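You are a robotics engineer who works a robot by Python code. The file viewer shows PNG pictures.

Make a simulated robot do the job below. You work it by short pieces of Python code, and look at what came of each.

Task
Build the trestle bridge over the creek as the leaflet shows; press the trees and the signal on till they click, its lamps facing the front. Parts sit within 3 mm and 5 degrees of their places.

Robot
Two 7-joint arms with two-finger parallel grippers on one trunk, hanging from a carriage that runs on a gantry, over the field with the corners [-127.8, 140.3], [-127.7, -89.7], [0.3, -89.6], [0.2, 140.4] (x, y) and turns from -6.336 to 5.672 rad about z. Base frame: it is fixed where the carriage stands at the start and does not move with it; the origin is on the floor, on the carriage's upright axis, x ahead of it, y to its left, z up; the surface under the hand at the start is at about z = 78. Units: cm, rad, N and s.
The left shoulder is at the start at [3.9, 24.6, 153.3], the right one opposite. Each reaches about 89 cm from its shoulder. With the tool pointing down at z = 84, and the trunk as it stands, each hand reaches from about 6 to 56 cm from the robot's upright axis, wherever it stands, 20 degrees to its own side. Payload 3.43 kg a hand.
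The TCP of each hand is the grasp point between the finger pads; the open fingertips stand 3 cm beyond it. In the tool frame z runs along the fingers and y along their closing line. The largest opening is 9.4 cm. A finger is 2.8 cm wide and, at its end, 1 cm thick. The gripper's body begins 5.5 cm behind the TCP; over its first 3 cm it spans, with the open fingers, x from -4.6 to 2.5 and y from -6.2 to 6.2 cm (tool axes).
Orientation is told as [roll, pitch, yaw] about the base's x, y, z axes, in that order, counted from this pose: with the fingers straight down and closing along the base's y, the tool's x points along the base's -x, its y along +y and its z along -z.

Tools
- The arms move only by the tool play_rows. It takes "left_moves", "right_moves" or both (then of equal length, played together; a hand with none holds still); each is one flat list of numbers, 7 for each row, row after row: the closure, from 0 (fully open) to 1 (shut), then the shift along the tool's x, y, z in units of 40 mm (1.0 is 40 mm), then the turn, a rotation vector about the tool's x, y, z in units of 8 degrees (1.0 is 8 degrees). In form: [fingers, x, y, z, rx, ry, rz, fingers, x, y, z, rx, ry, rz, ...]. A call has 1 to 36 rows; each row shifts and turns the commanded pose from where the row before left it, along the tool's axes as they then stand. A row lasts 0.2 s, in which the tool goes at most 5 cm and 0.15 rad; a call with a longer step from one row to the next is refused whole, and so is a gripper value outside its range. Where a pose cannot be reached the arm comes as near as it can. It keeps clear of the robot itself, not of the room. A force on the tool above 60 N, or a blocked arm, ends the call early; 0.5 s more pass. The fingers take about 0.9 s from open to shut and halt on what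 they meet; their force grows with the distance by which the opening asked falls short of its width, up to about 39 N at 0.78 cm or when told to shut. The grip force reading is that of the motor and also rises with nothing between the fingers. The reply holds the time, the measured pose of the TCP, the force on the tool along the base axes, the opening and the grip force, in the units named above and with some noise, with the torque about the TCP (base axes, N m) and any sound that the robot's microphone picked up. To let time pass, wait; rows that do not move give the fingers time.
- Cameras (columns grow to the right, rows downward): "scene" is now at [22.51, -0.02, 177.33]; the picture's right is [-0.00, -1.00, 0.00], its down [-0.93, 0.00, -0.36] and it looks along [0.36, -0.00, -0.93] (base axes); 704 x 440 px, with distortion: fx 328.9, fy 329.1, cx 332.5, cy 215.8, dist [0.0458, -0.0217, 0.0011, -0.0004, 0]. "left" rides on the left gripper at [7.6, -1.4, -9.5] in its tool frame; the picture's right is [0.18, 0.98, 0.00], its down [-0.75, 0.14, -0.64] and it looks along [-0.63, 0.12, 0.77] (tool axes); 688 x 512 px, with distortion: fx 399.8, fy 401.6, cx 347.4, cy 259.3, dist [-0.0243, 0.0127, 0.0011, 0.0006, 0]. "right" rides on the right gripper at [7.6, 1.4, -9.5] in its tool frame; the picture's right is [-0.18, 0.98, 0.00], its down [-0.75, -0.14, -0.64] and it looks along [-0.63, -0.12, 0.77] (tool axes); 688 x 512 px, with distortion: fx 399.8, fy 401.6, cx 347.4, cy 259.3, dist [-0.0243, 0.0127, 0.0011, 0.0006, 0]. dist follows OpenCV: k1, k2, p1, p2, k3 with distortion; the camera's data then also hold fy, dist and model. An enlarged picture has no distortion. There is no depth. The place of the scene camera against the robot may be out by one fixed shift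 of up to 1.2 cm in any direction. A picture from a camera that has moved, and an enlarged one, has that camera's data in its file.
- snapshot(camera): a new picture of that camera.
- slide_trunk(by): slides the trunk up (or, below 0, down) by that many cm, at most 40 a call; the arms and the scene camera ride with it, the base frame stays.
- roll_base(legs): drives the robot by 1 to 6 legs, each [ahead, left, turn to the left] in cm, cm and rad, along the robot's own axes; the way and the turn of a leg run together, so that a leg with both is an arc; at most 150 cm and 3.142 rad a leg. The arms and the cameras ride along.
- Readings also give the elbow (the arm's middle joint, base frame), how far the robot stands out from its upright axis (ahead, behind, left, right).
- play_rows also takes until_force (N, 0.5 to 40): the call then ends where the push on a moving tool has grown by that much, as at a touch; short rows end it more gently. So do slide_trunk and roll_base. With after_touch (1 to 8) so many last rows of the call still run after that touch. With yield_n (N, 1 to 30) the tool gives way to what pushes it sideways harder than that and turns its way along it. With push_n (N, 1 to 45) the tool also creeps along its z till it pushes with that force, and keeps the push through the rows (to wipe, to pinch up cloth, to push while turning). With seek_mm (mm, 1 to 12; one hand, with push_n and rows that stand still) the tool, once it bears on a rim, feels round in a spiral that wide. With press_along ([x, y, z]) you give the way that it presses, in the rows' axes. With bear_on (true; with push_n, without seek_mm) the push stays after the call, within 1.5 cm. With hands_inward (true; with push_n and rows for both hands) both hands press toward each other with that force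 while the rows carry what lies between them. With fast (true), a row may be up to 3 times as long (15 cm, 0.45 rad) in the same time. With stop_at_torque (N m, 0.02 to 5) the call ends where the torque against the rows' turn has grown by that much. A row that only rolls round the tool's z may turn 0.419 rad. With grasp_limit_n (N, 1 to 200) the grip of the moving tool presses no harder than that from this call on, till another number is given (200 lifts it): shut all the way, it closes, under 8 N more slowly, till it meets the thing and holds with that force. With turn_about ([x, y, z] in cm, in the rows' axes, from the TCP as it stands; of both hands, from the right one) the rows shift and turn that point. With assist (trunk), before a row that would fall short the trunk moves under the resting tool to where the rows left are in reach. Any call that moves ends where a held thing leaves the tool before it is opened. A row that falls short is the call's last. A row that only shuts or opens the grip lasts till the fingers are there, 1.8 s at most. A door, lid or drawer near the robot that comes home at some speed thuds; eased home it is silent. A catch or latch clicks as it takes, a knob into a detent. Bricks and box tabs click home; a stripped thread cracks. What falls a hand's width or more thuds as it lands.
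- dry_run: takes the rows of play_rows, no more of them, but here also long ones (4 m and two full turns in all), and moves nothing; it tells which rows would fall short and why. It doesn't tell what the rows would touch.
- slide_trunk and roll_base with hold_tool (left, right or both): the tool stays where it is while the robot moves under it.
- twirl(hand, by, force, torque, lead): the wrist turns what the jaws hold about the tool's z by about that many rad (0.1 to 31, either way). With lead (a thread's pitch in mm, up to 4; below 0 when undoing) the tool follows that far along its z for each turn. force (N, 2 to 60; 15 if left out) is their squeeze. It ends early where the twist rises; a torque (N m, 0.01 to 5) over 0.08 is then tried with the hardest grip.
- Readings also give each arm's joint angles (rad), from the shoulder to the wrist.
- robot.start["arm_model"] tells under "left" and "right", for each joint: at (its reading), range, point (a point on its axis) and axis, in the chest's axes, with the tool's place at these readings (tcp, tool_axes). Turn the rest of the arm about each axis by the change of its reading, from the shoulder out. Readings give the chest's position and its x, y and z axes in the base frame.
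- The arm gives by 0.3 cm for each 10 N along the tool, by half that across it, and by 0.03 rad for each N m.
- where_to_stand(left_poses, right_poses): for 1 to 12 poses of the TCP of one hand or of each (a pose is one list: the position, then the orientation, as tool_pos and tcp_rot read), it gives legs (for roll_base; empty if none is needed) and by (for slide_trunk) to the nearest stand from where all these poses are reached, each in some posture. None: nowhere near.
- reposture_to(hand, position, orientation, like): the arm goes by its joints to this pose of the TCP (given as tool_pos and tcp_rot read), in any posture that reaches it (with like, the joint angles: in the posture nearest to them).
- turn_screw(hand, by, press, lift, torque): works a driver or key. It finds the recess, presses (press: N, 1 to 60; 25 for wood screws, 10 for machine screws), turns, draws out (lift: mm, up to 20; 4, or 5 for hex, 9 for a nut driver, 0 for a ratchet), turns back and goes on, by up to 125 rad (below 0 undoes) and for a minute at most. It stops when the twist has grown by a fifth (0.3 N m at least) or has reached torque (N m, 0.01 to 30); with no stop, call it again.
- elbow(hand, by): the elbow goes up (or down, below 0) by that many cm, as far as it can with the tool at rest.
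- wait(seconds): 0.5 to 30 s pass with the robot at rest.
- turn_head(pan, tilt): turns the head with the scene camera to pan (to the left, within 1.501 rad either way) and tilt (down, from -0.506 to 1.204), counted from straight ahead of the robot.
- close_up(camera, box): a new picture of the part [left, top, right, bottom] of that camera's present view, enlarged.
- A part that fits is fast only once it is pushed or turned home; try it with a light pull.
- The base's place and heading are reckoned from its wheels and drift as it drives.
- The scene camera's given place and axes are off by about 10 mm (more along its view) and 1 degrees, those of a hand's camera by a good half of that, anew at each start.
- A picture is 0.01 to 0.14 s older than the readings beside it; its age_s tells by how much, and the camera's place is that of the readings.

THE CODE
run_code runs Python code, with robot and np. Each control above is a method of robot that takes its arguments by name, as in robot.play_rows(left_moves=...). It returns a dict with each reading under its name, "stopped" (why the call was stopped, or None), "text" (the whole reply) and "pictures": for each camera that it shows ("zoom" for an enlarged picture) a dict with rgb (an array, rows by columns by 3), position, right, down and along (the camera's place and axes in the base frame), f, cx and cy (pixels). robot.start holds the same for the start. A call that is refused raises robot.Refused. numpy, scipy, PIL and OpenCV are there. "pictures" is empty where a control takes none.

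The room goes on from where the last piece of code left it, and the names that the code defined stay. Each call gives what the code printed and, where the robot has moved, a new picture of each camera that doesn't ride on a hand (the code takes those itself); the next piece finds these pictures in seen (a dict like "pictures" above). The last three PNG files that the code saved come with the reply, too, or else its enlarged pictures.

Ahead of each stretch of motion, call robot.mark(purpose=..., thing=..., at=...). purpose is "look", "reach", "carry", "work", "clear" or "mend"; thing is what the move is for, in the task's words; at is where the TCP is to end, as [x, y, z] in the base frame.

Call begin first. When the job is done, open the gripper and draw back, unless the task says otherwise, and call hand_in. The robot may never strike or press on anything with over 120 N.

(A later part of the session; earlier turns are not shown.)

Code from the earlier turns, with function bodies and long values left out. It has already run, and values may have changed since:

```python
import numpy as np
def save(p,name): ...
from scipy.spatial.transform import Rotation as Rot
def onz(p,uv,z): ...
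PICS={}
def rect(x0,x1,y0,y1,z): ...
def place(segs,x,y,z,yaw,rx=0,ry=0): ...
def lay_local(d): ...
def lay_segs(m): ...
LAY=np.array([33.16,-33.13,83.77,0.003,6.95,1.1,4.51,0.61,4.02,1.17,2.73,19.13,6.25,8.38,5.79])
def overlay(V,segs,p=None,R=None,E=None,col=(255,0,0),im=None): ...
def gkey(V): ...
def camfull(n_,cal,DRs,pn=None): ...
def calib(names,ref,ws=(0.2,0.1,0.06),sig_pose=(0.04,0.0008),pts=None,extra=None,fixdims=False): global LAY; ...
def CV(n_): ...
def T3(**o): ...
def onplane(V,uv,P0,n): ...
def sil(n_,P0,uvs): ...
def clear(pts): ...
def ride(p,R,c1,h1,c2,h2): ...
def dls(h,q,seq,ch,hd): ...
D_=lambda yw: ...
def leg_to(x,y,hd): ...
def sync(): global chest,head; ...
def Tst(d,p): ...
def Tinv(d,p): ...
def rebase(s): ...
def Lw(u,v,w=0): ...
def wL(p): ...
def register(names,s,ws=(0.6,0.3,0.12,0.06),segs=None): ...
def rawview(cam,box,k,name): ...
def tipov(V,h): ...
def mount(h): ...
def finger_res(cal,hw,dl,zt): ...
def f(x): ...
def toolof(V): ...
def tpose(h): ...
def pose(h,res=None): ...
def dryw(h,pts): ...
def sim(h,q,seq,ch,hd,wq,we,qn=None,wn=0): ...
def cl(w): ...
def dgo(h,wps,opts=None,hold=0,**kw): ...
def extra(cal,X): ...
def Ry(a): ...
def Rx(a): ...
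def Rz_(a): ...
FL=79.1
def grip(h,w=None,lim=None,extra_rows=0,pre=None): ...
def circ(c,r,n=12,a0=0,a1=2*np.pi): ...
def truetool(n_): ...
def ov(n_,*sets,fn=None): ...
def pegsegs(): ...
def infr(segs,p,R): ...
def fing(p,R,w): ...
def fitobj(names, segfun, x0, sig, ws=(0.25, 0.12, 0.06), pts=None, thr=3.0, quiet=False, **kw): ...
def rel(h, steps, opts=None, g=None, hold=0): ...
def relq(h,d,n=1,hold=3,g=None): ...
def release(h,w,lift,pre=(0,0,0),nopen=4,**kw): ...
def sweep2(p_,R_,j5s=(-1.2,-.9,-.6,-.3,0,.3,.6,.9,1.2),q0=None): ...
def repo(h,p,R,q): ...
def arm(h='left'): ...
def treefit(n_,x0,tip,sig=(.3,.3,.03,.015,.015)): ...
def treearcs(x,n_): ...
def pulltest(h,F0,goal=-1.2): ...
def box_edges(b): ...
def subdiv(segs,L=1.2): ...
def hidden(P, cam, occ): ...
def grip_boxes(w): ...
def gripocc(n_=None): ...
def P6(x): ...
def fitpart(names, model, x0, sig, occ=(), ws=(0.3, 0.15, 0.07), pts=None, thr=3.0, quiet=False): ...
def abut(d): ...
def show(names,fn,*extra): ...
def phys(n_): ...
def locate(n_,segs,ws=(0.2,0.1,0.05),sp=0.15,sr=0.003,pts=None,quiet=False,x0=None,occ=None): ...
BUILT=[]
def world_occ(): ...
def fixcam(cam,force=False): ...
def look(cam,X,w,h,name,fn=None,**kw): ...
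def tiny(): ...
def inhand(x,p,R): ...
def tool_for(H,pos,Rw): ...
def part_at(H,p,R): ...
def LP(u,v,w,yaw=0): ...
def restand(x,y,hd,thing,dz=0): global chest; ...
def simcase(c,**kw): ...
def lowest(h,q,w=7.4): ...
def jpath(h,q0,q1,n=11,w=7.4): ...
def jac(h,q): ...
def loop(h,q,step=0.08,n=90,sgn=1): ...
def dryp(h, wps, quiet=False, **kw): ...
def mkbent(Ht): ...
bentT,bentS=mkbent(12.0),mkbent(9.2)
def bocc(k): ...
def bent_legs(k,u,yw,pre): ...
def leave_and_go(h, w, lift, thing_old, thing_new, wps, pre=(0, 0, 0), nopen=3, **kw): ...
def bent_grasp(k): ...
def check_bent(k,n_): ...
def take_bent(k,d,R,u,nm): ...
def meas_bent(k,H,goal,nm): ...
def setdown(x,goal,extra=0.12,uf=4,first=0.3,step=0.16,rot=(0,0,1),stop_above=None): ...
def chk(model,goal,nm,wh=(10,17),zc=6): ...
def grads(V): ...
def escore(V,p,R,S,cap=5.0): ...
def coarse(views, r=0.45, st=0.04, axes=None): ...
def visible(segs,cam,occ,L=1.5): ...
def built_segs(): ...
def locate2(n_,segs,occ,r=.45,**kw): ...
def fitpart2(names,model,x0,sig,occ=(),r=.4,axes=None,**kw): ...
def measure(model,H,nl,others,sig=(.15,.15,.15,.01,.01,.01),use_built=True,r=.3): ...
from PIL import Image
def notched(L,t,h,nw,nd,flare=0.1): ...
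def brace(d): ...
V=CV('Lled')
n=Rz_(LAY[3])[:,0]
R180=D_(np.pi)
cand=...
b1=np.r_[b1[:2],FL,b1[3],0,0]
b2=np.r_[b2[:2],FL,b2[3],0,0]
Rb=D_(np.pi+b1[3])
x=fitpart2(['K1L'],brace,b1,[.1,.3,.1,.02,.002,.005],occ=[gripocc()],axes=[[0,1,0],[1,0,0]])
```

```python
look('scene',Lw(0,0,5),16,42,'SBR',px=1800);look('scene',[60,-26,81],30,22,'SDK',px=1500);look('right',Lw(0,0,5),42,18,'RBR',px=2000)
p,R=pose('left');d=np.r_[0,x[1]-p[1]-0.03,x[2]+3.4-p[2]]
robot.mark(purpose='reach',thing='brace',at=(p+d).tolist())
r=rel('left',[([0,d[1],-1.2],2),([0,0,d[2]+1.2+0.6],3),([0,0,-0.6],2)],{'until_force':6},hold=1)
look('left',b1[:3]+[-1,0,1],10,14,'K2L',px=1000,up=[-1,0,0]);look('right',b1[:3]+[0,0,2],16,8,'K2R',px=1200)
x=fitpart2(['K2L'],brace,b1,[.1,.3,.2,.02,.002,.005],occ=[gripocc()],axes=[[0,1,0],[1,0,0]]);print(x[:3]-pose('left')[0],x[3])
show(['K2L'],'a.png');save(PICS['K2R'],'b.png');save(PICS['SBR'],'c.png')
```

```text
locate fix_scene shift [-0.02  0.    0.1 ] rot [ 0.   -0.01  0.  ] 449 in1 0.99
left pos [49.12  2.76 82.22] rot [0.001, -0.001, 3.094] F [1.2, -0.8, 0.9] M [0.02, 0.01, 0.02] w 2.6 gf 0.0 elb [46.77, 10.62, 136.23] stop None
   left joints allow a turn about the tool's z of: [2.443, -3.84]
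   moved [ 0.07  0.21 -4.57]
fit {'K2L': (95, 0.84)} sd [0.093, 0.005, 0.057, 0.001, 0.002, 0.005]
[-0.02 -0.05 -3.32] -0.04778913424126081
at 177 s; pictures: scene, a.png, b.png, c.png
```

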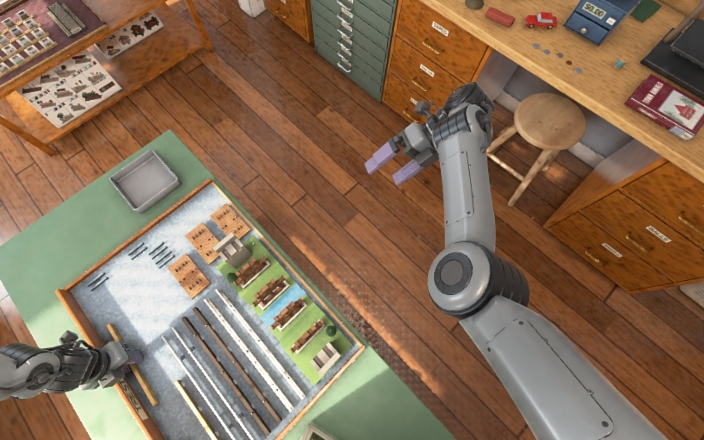

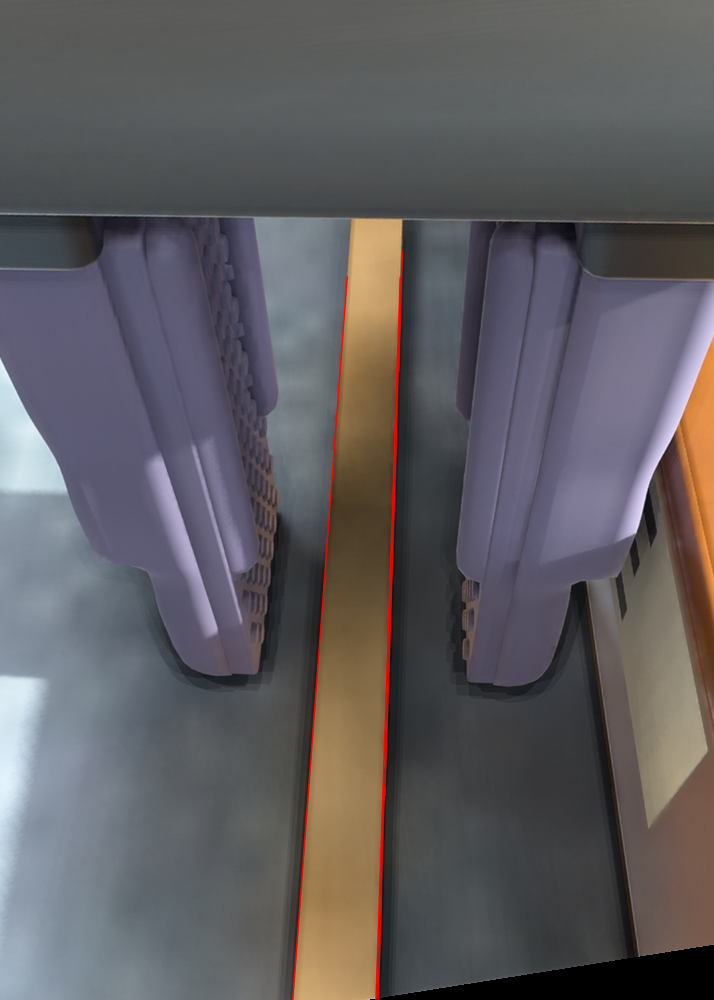

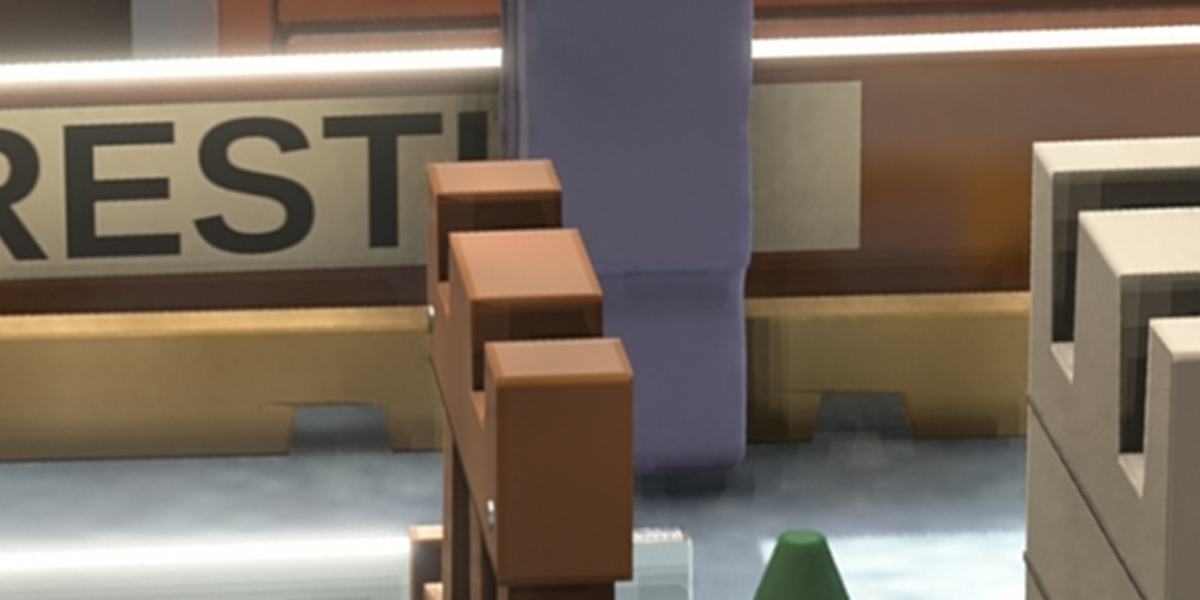

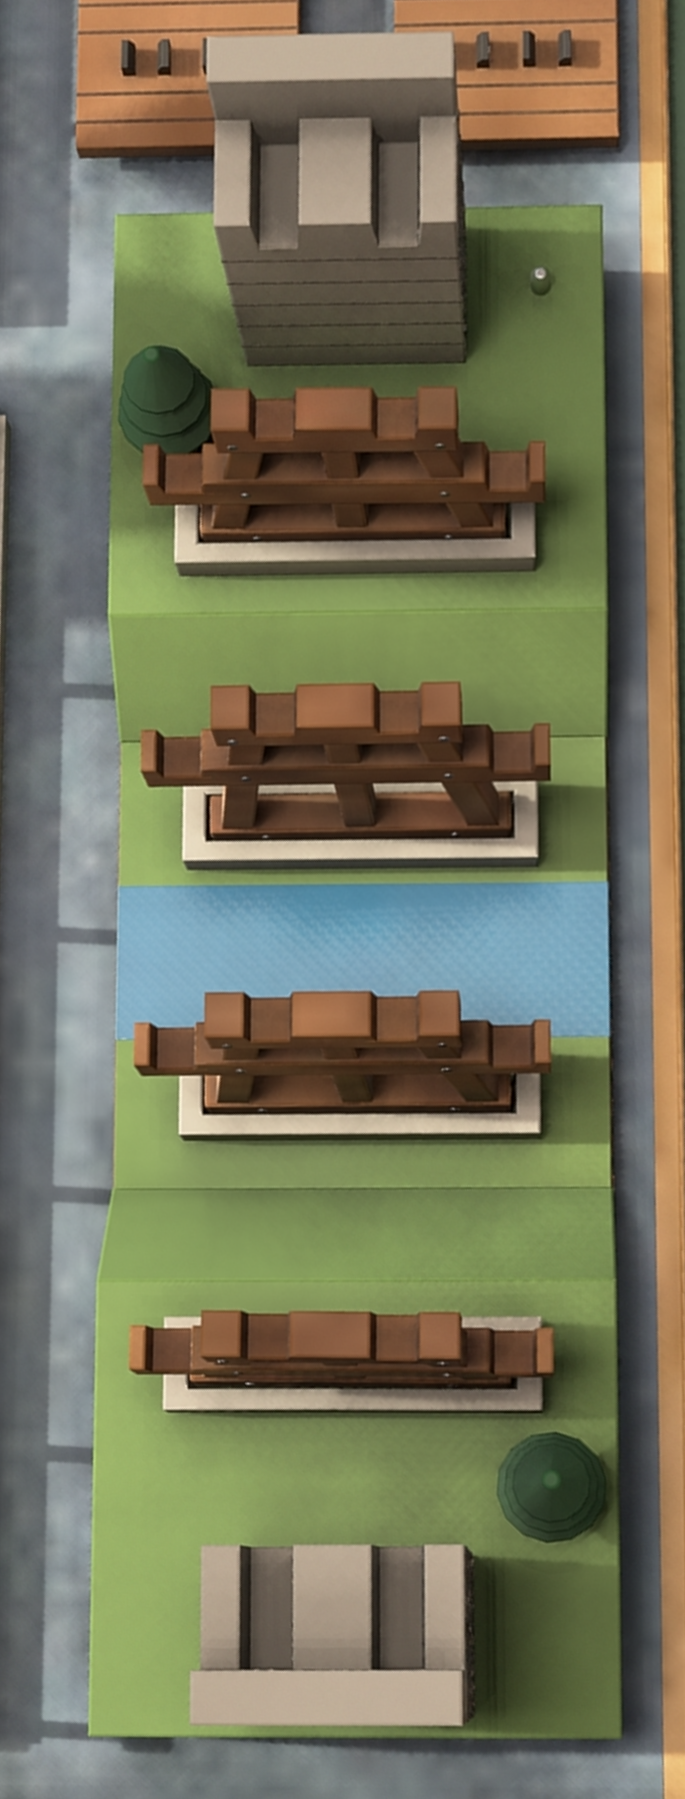

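```python
def addnotch(m0,Ht):
    def m(d):
        ed,bx=m0(d);t=.5;ed=list(ed)
        ed+=[([a*t,-3.35,Ht-3.8],[a*t,3.35,Ht-3.8]) for a in(-1,1)]
        for s in(-1,1):
            ed+=[([-t,s*3.35,Ht-3.8],[t,s*3.35,Ht-3.8])]+rect(-t,t,s*3.46,s*4.34,Ht-4.5)+rect(-t,t,s*.96,s*1.84,Ht-.7)
        bx=[b for i,b in enumerate(bx) if i not in(0,2,3)]+[(-t,t,-2.8,2.8,Ht-1.54,Ht-.7),(-t,t,-4.8,4.8,Ht-5.4,Ht-4.5),(-t,t,-3.35,3.35,Ht-5.4,Ht-3.8)]
        return ed,bx
    return m
print([(np.round(a,2),m.__name__) for a,m in BUILT])
HtT=bentT([])[0][0][0][2];HtS=bentS([])[0][0][0][2];print(HtT,HtS)
bentT2=addnotch(bentT,HtT);bentS2=addnotch(bentS,HtS)
BUILT[:]=[(a,{bentT:bentT2,bentS:bentS2}.get(m,m)) for a,m in BUILT]
def refit(names,idx,sig=(.1,.1,.03,.01,.005,.01),upd_=False):
    for i in idx:
        a,m=BUILT[i];keep=BUILT[:];del BUILT[i];occ=world_occ();BUILT[:]=keep
        x=fitpart(names,m,np.r_[Lw(*a[:3]),a[3]+LAY[3],a[4:6]],sig,occ=occ+[gripocc()],ws=(.15,.08,.05),quiet=True)
        y=np.r_[wL(x[:3]),x[3]-LAY[3],x[4:6]];top=y[:3]+P6(y)[1]@[0,0,max(b[5] for b in m([])[1])]
        print(i,y[:3],np.degrees(y[3:]),'top',top)
        if upd_:BUILT[i]=(y,m)
refit(['SBR','RBR'],range(len(BUILT)),upd_=True)
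robot.mark(purpose='reach',thing='brace',at=pose('left')[0].tolist())
r=grip('left',None,20,extra_rows=1)
look('left',b1[:3]+[-1,0,1],10,14,'K3L',px=1000,up=[-1,0,0]);look('right',b1[:3]+[0,0,2],26,8,'K3R',px=1600)
x=fitpart2(['K3L'],brace,x,[.01,.3,.01,.02,.002,.005],occ=[gripocc()],axes=[[0,1,0],[1,0,0]]);p,R=truetool('K3L');H=inhand(x,p,R);print(H[0],np.degrees(Rot.from_matrix(H[1]).as_euler('xyz')))
show(['K3L'],'a.png');ov('RBR',np.concatenate(built_segs()),fn='b.png')
```

```text
[(array([16.81,  0.  , -0.02, -0.  ,  0.  ,  0.  ]), 'abut'), (array([-16.87,  -0.  ,  -0.01,   3.14,   0.  ,   0.  ]), 'abut'), (array([-3.5,  0. , -2.8,  0. ,  0. ,  0. ]), 'm'), (array([-10.5,   0. ,   0. ,   0. ,   0. ,   0. ]), 'm'), (array([ 3.5,  0. , -2.8,  0. ,  0. ,  0. ]), 'm'), (array([10.5,  0. ,  0. ,  0. ,  0. ,  0. ]), 'm')]
12.0 9.2
0 [16.83 -0.01 -0.  ] [-0.23 -0.12  0.02] top [16.83  0.02 11.3 ]
1 [-16.85  -0.02   0.  ] [180.27  -0.19  -0.2 ] top [-16.81  -0.06  11.3 ]
2 [-3.49  0.   -2.79] [ 0.07 -0.05  0.05] top [-3.48  0.01  9.21]
3 [-10.51   0.02   0.01] [-0.43  0.04  0.13] top [-10.49   0.01   9.21]
4 [ 3.52 -0.04 -2.79] [0.3  0.01 0.02] top [ 3.52 -0.04  9.21]
5 [10.52  0.01  0.01] [-0.5  -0.08 -0.1 ] top [10.5   0.02  9.21]
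left pos [49.13  2.76 82.21] rot [0.001, -0.001, 3.094] F [0.5, 0.5, 0.1] M [-0.01, 0.01, -0.04] w 0.69 gf 27.0 elb [46.77, 10.62, 136.23] stop None
   left joints allow a turn about the tool's z of: [2.443, -3.84]
fit {'K3L': (34, 0.88)} sd [0.01, 0.01, 0.01, 0.003, 0.002, 0.005]
[-0.03 -0.    3.32] [179.83   0.03   0.31]
at 179 s; pictures: scene, a.png, b.png
```

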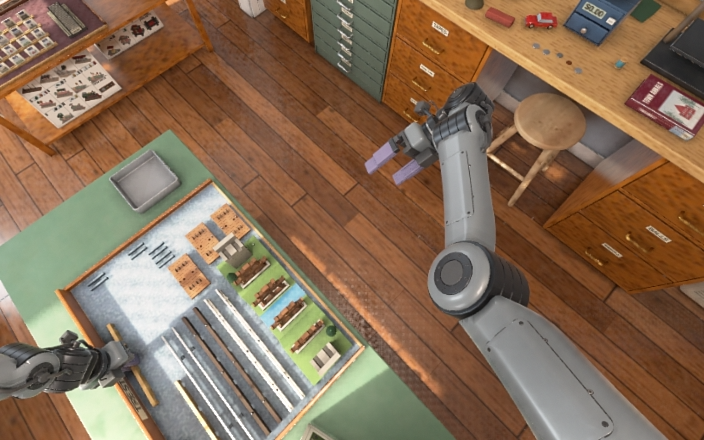

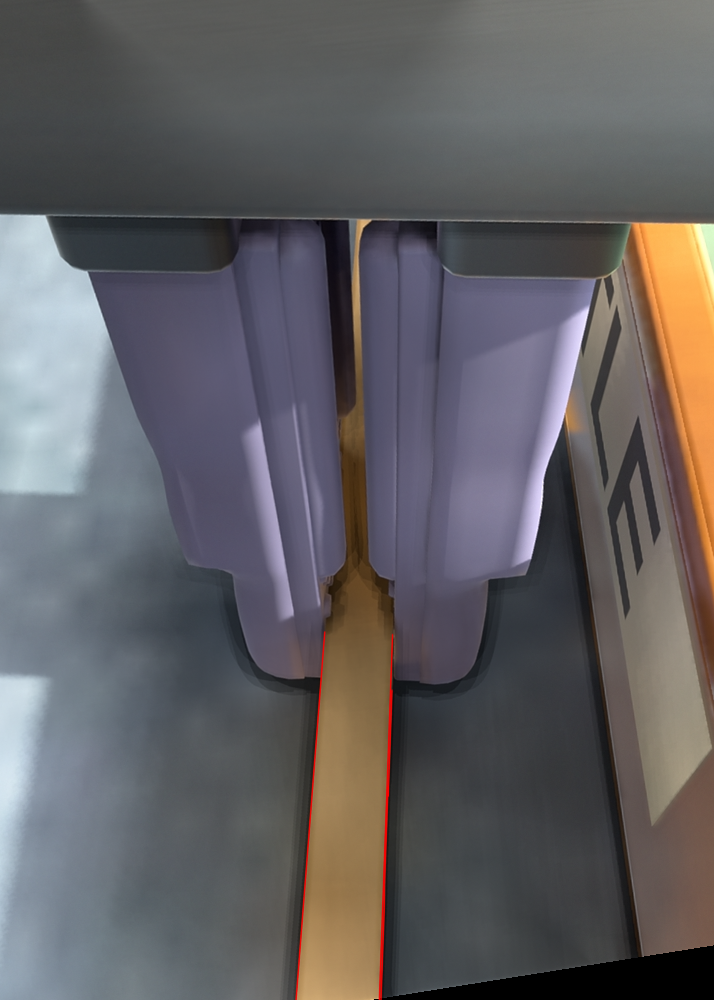

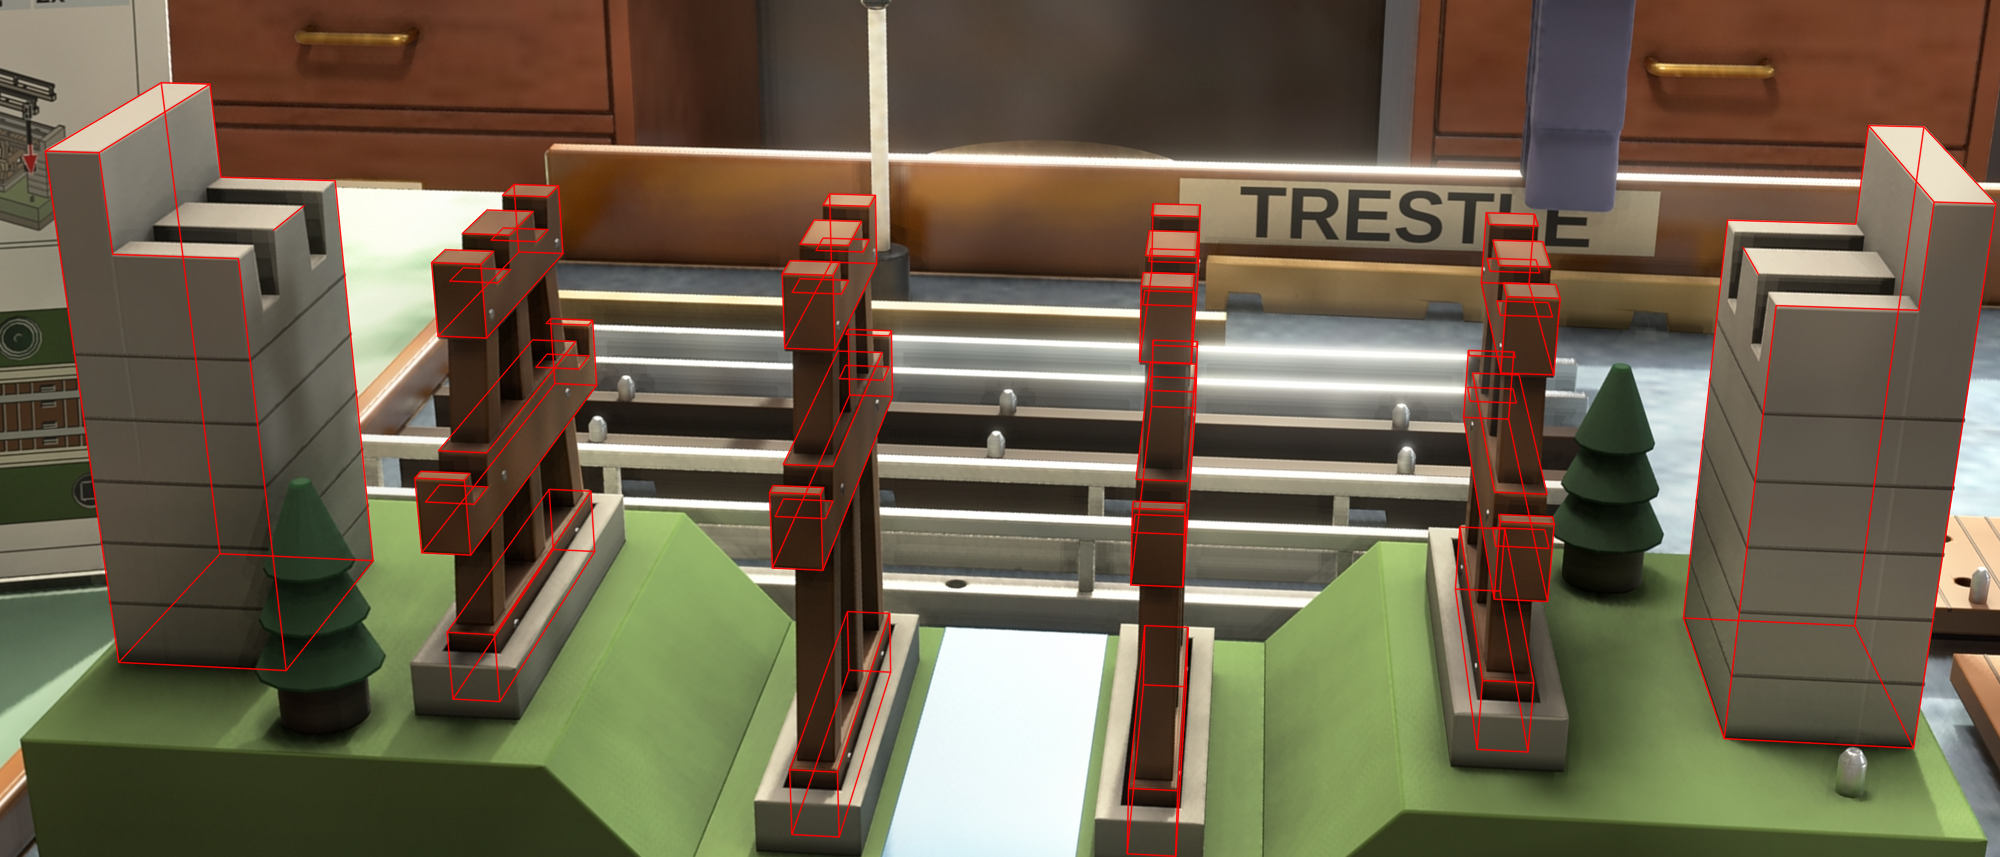

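```python
def meas_long(model,H,goal,nm,L,use_scene=True,sig=(.2,.1,.15,.006,.004,.01),r=.3):
    p,R=pose('left');c=part_at(H,p,R)[:3]
    look('left',c+[1.5,0,-.5],15,18,nm+'L',px=1300,up=[-1,0,0]);look('right',c+[0,0,0],2*L+4,9,nm+'R',px=2000)
    oth=[nm+'R']
    if use_scene:look('scene',c,9,2*L+4,nm+'S',px=1700);oth.append(nm+'S')
    x,p,R=measure(model,H,nm+'L',oth,sig=sig,r=r)
    print('  off goal',x[:3]-goal[:3],np.degrees(x[3:6]-goal[3:6]))
    show([nm+'L']+oth[1:],'a.png');show([nm+'R'],'b.png');return x
goal=LP(0.0,3.9,4.0,0)
pt,Rt=tool_for(H,Lw(0,4.0,6.3),Rz_(LAY[3]));p,R=pose('left')
robot.mark(purpose='carry',thing='brace',at=(pt-[0,0.1,2.3]).tolist())
r=dgo('left',[(p+[0,-.3,6],R,1),(pt+[0.5,8,4.5],Rt,1),(pt+[0,0.6,2],Rt,1),(pt,Rt,1)],hold=1,blend=4)
x=meas_long(brace,H,goal,'K4',11.9)
```

```text
left pos [ 33.51 -28.95  93.03] rot [-0.006, -0.001, -3.138] F [-0.2, 1.1, -0.9] M [0.0, 0.0, 0.0] w 0.69 gf 26.7 elb [50.07, -8.66, 131.54] stop None
   left joints allow a turn about the tool's z of: [3.491, -2.793]
locate fix_scene shift [-0.03  0.    0.16] rot [ 0.   -0.03 -0.01] 362 in1 0.99
locate K4L shift [ 0.12 -0.09 -0.11] rot [-0.05 -0.14  0.1 ] 407 in1 0.80
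fit {'K4L': (27, 0.56), 'K4R': (128, 0.84), 'K4S': (88, 0.91)} sd [0.005, 0.004, 0.002, 0.0, 0.002, 0.0]
  predicted [0.19 3.95 6.24] [ 0.21  0.09 -0.11]  fitted [-0.13  3.95  6.21] [0.26 0.39 0.1 ]
  off goal [-0.13  0.05  2.21] [0.26 0.39 0.1 ]
at 182 s; pictures: scene, a.png, b.png
```

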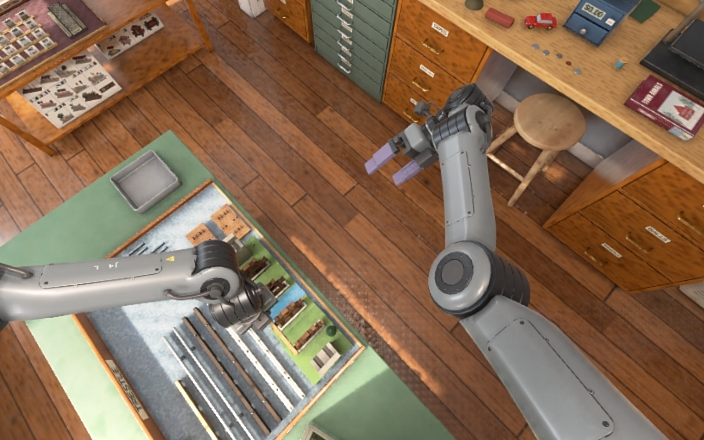

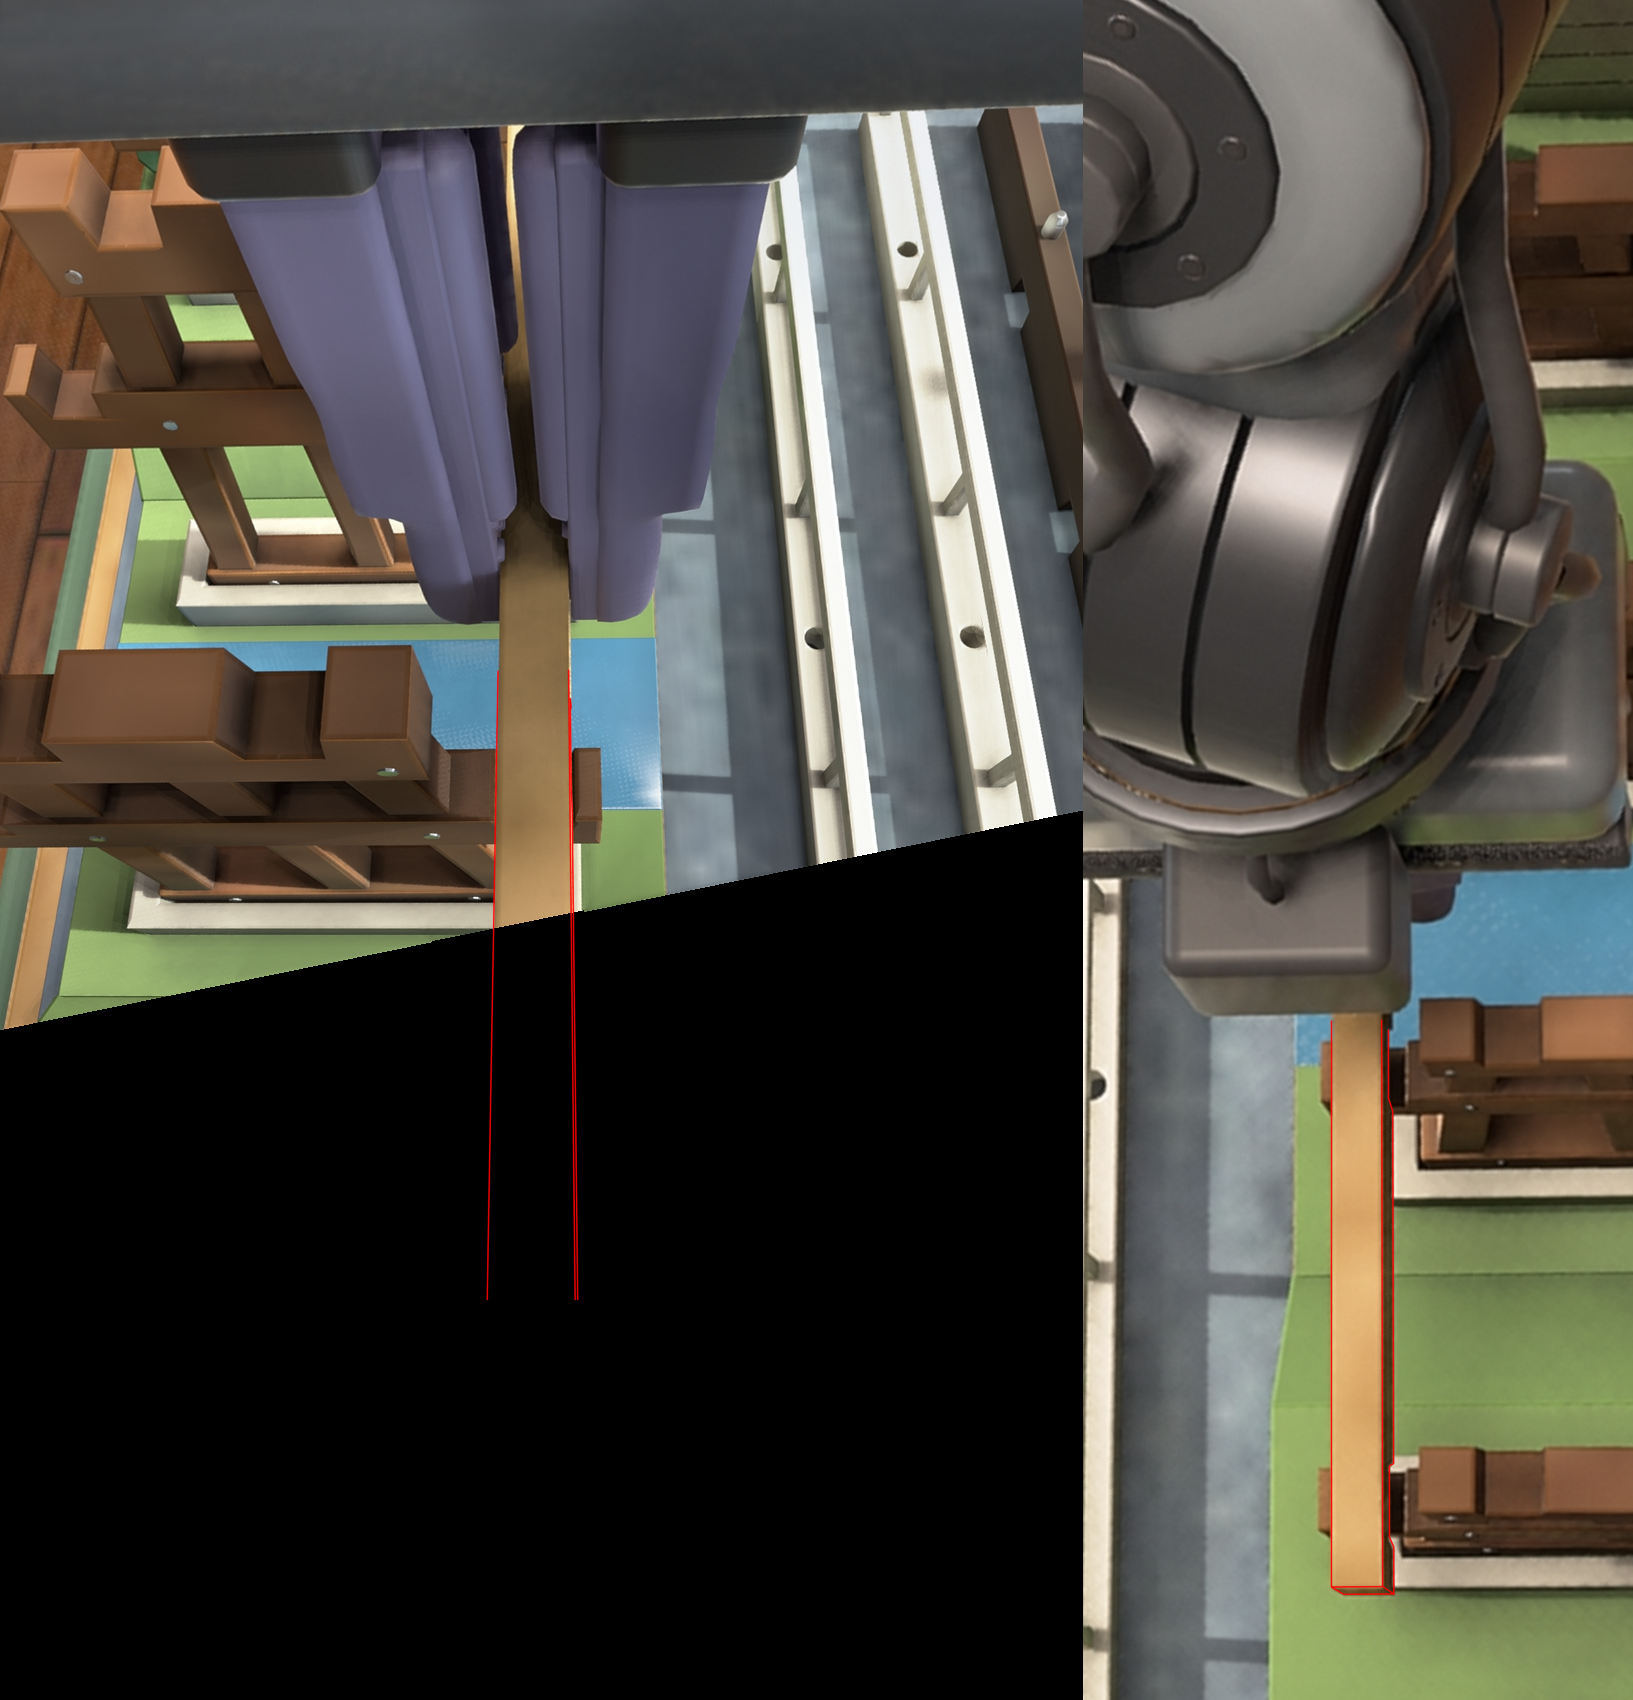

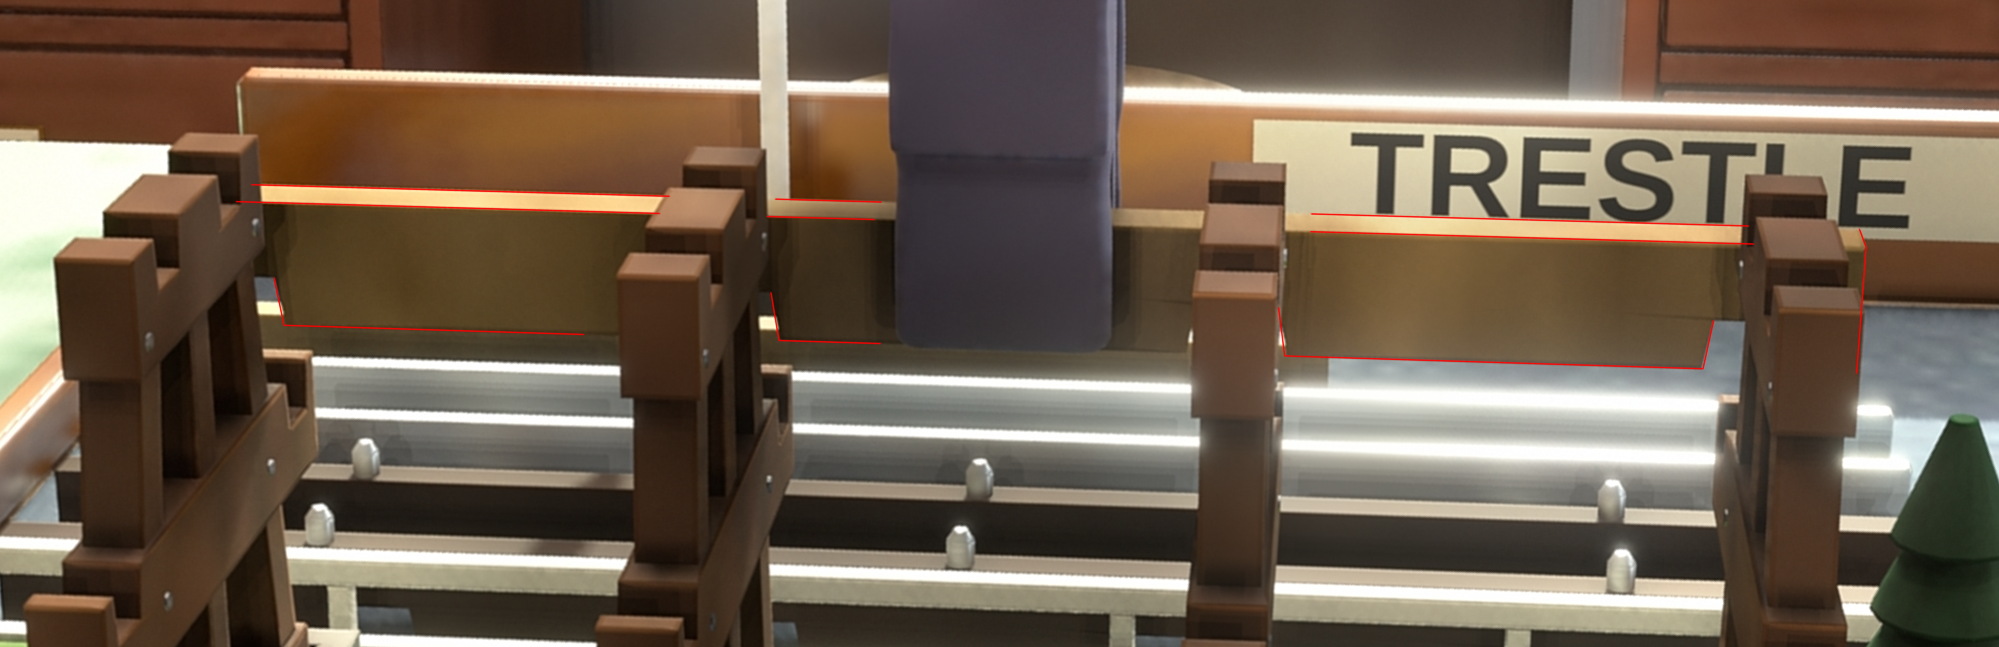

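```python
def damp(x,goal,g=.8):
    xx=np.array(x[:6],float);xx[:2]=goal[:2]+g*(xx[:2]-goal[:2]);return xx
def chk_long(model,x0,nm,L,goal,scene=True):
    look('right',x0[:3]+[0,0,0.5],2*L+4,9,nm+'R',px=2000);nms=[nm+'R']
    if scene:look('scene',x0[:3],9,2*L+4,nm+'S',px=1700);nms.append(nm+'S')
    x=fitpart(nms,model,x0[:6],[.1,.1,.5,.005,.005,.02],occ=world_occ()+[gripocc()],ws=(.25,.1,.05))
    print('off goal',x[:3]-goal[:3],np.degrees(x[3:6]-goal[3:6]));show([nm+'R'],'b.png');return x
H=inhand(x,*truetool('K4L'))
r=setdown(damp(x,goal),goal,uf=4,rot=(0,.7,.9))
x=chk_long(brace,part_at(H,*pose('left')),'K5',11.9,goal)
```

```text
correct [ 0.1  -0.04] down 2.21 turn [-0.   -0.07 -0.23]
left pos [ 33.47 -28.96  91.65] rot [-0.003, -0.002, -3.137] F [0.0, 0.4, 1.2] M [-0.03, -0.01, 0.02] w 0.69 gf 27.1 elb [49.68, -8.52, 130.71] stop stopped in row 12 (left hand): the force on the tool changed by as much as was asked; the commanded pose now lies on the row's line, as far along as the tool got
   left joints allow a turn about the tool's z of: [3.491, -2.967] | stopped in row 12 (left hand): the force on the tool changed by as much as was asked; the commanded pose now lies on the row's line, as far along as the tool got
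   moved [ 0.08  0.01 -1.62]
locate fix_scene shift [-0.   -0.    0.04] rot [-0.   -0.01  0.  ] 359 in1 0.99
fit {'K5R': (105, 0.92), 'K5S': (88, 0.98)} sd [0.006, 0.008, 0.003, 0.001, 0.002, 0.0]
off goal [-0.15  0.07  0.69] [0.16 0.37 0.07]
at 185 s; pictures: scene, b.png
```

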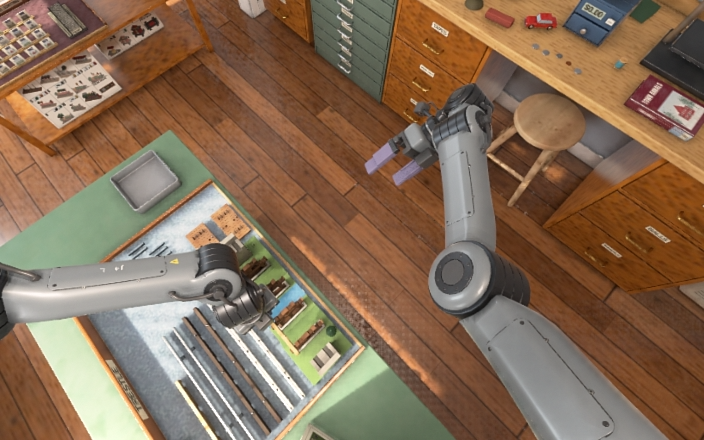

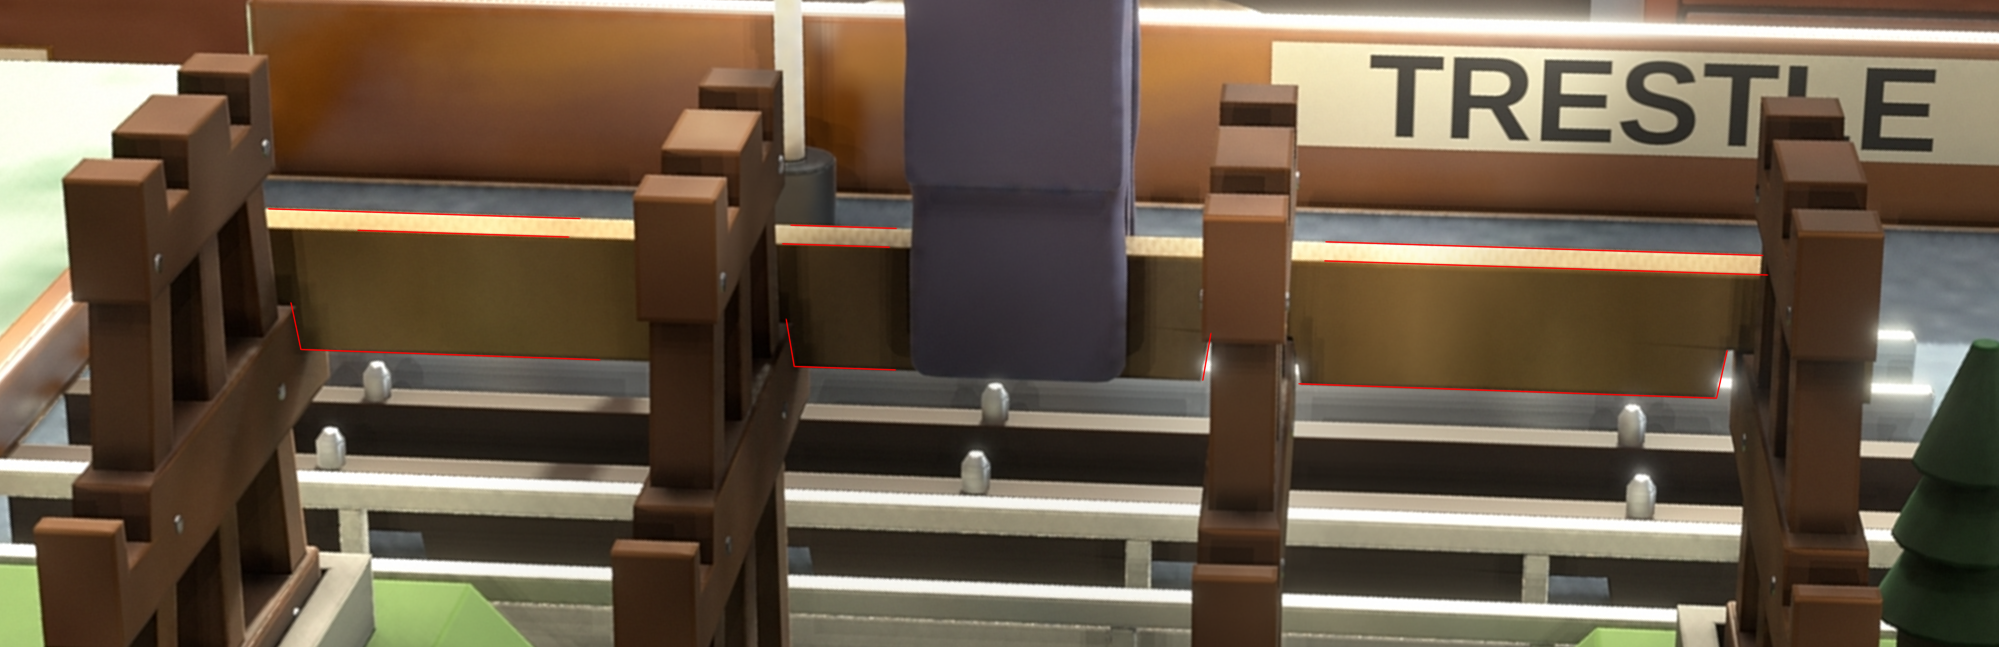

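```python
r=rel('left',[([0.15,-0.07,0.06],1),([0,0,0],1),([0,0,-0.85],6)],{'until_force':4},hold=1)
x=chk_long(brace,part_at(H,*pose('left')),'K6',11.9,goal)
```

```text
left pos [ 33.58 -29.03  90.8 ] rot [-0.003, 0.0, -3.137] F [-0.7, -0.2, 0.5] M [0.02, 0.0, -0.05] w 0.69 gf 26.5 elb [49.61, -8.46, 130.52] stop stopped in row 9 (left hand): the force on the tool changed by as much as was asked; the commanded pose now lies on the row's line, as far along as the tool got
   left joints allow a turn about the tool's z of: [3.491, -2.967] | stopped in row 9 (left hand): the force on the tool changed by as much as was asked; the commanded pose now lies on the row's line, as far along as the tool got
   moved [ 0.11 -0.06 -0.69]
locate fix_scene shift [-0.01  0.    0.03] rot [ 0. -0.  0.] 358 in1 1.00
fit {'K6R': (115, 0.93), 'K6S': (88, 0.91)} sd [0.005, 0.008, 0.004, 0.001, 0.002, 0.0]
off goal [ 0.01 -0.02  0.  ] [ 0.14  0.37 -0.01]
at 188 s; pictures: scene, b.png
```

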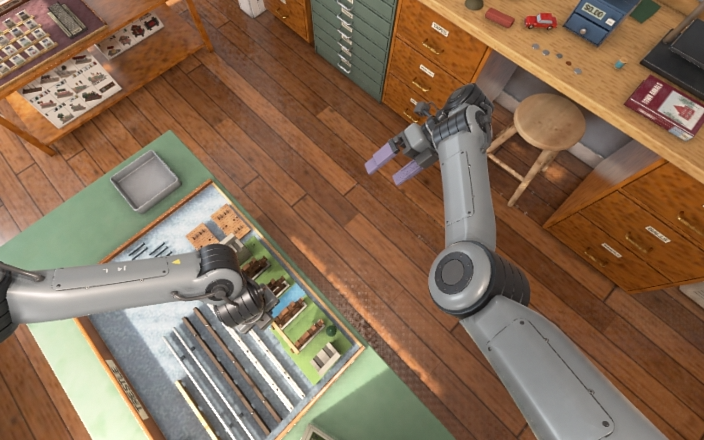

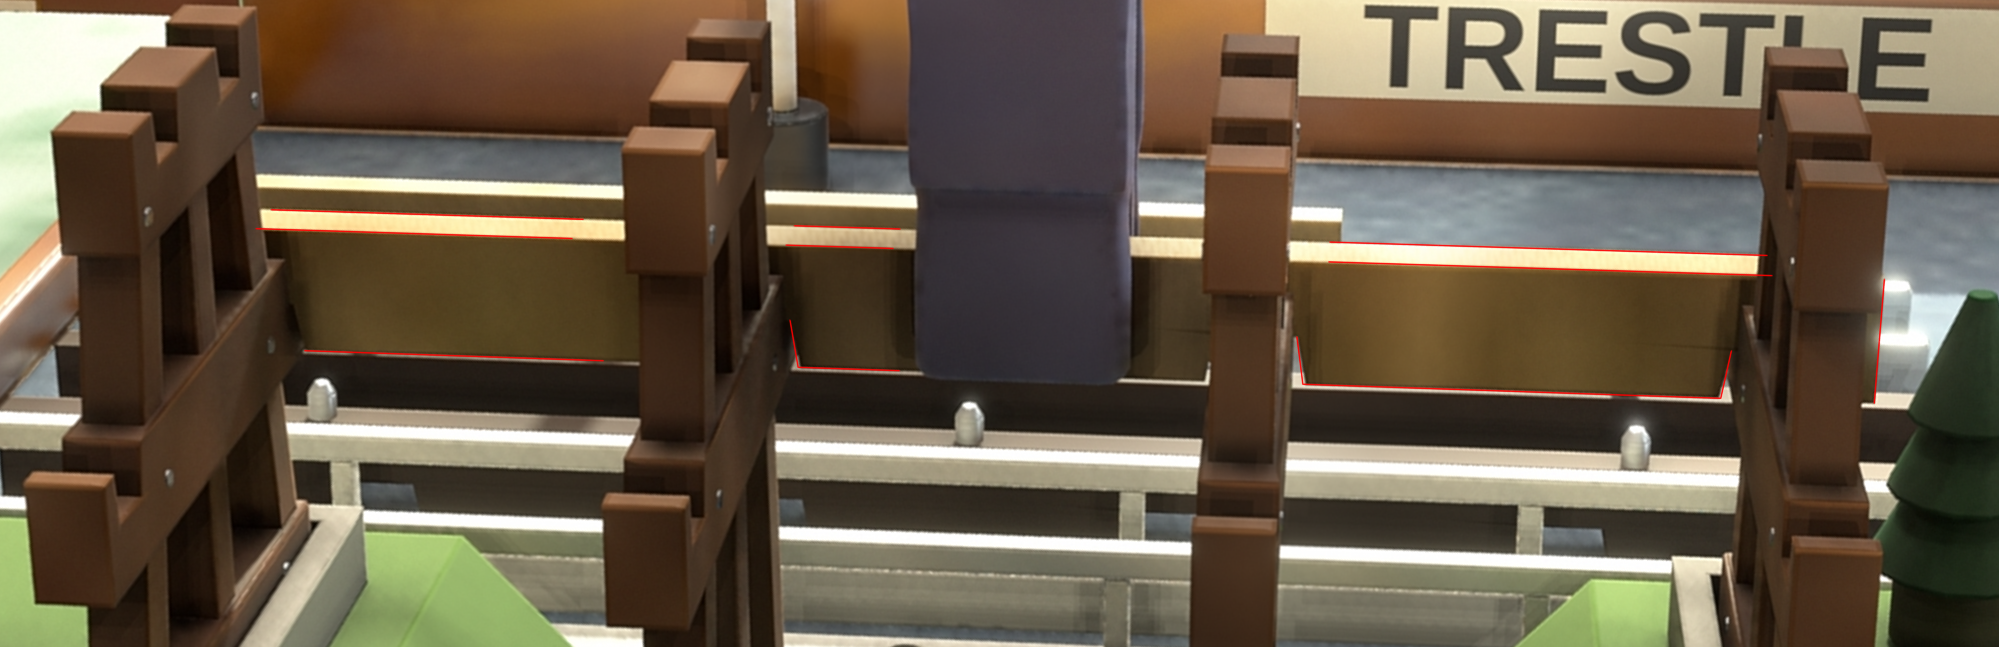

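```python
BUILT.append((np.r_[0,3.9,4.0,0,0,0],brace))
pR,RR=pose('right')
look('scene',pR-RR[:,2]*7,26,26,'SRG',px=1000)
sg=infr(sum([box_edges(b) for b in grip_boxes(9.4)[:3]],[]),pR,RR);ov('SRG',sg,fn='a.png')
look('right',[25.5,3,86],8,16,'RSig',px=1200);save(PICS['RSig'],'b.png')
V=PICS['M0'];Image.fromarray(V['rgb'][990:1090,205:305]).resize((700,700),Image.BICUBIC).save('c.png')
print(onz(CV('M0'),[(237,1024),(260,1024),(260,1048),(237,1048),(264,1036)],92.4))
```

```text
[[26.05  3.46 92.4 ]
 [26.05  2.45 92.4 ]
 [25.05  2.45 92.4 ]
 [25.06  3.46 92.4 ]
 [25.55  2.27 92.4 ]]
at 188 s; pictures: a.png, b.png, c.png
```

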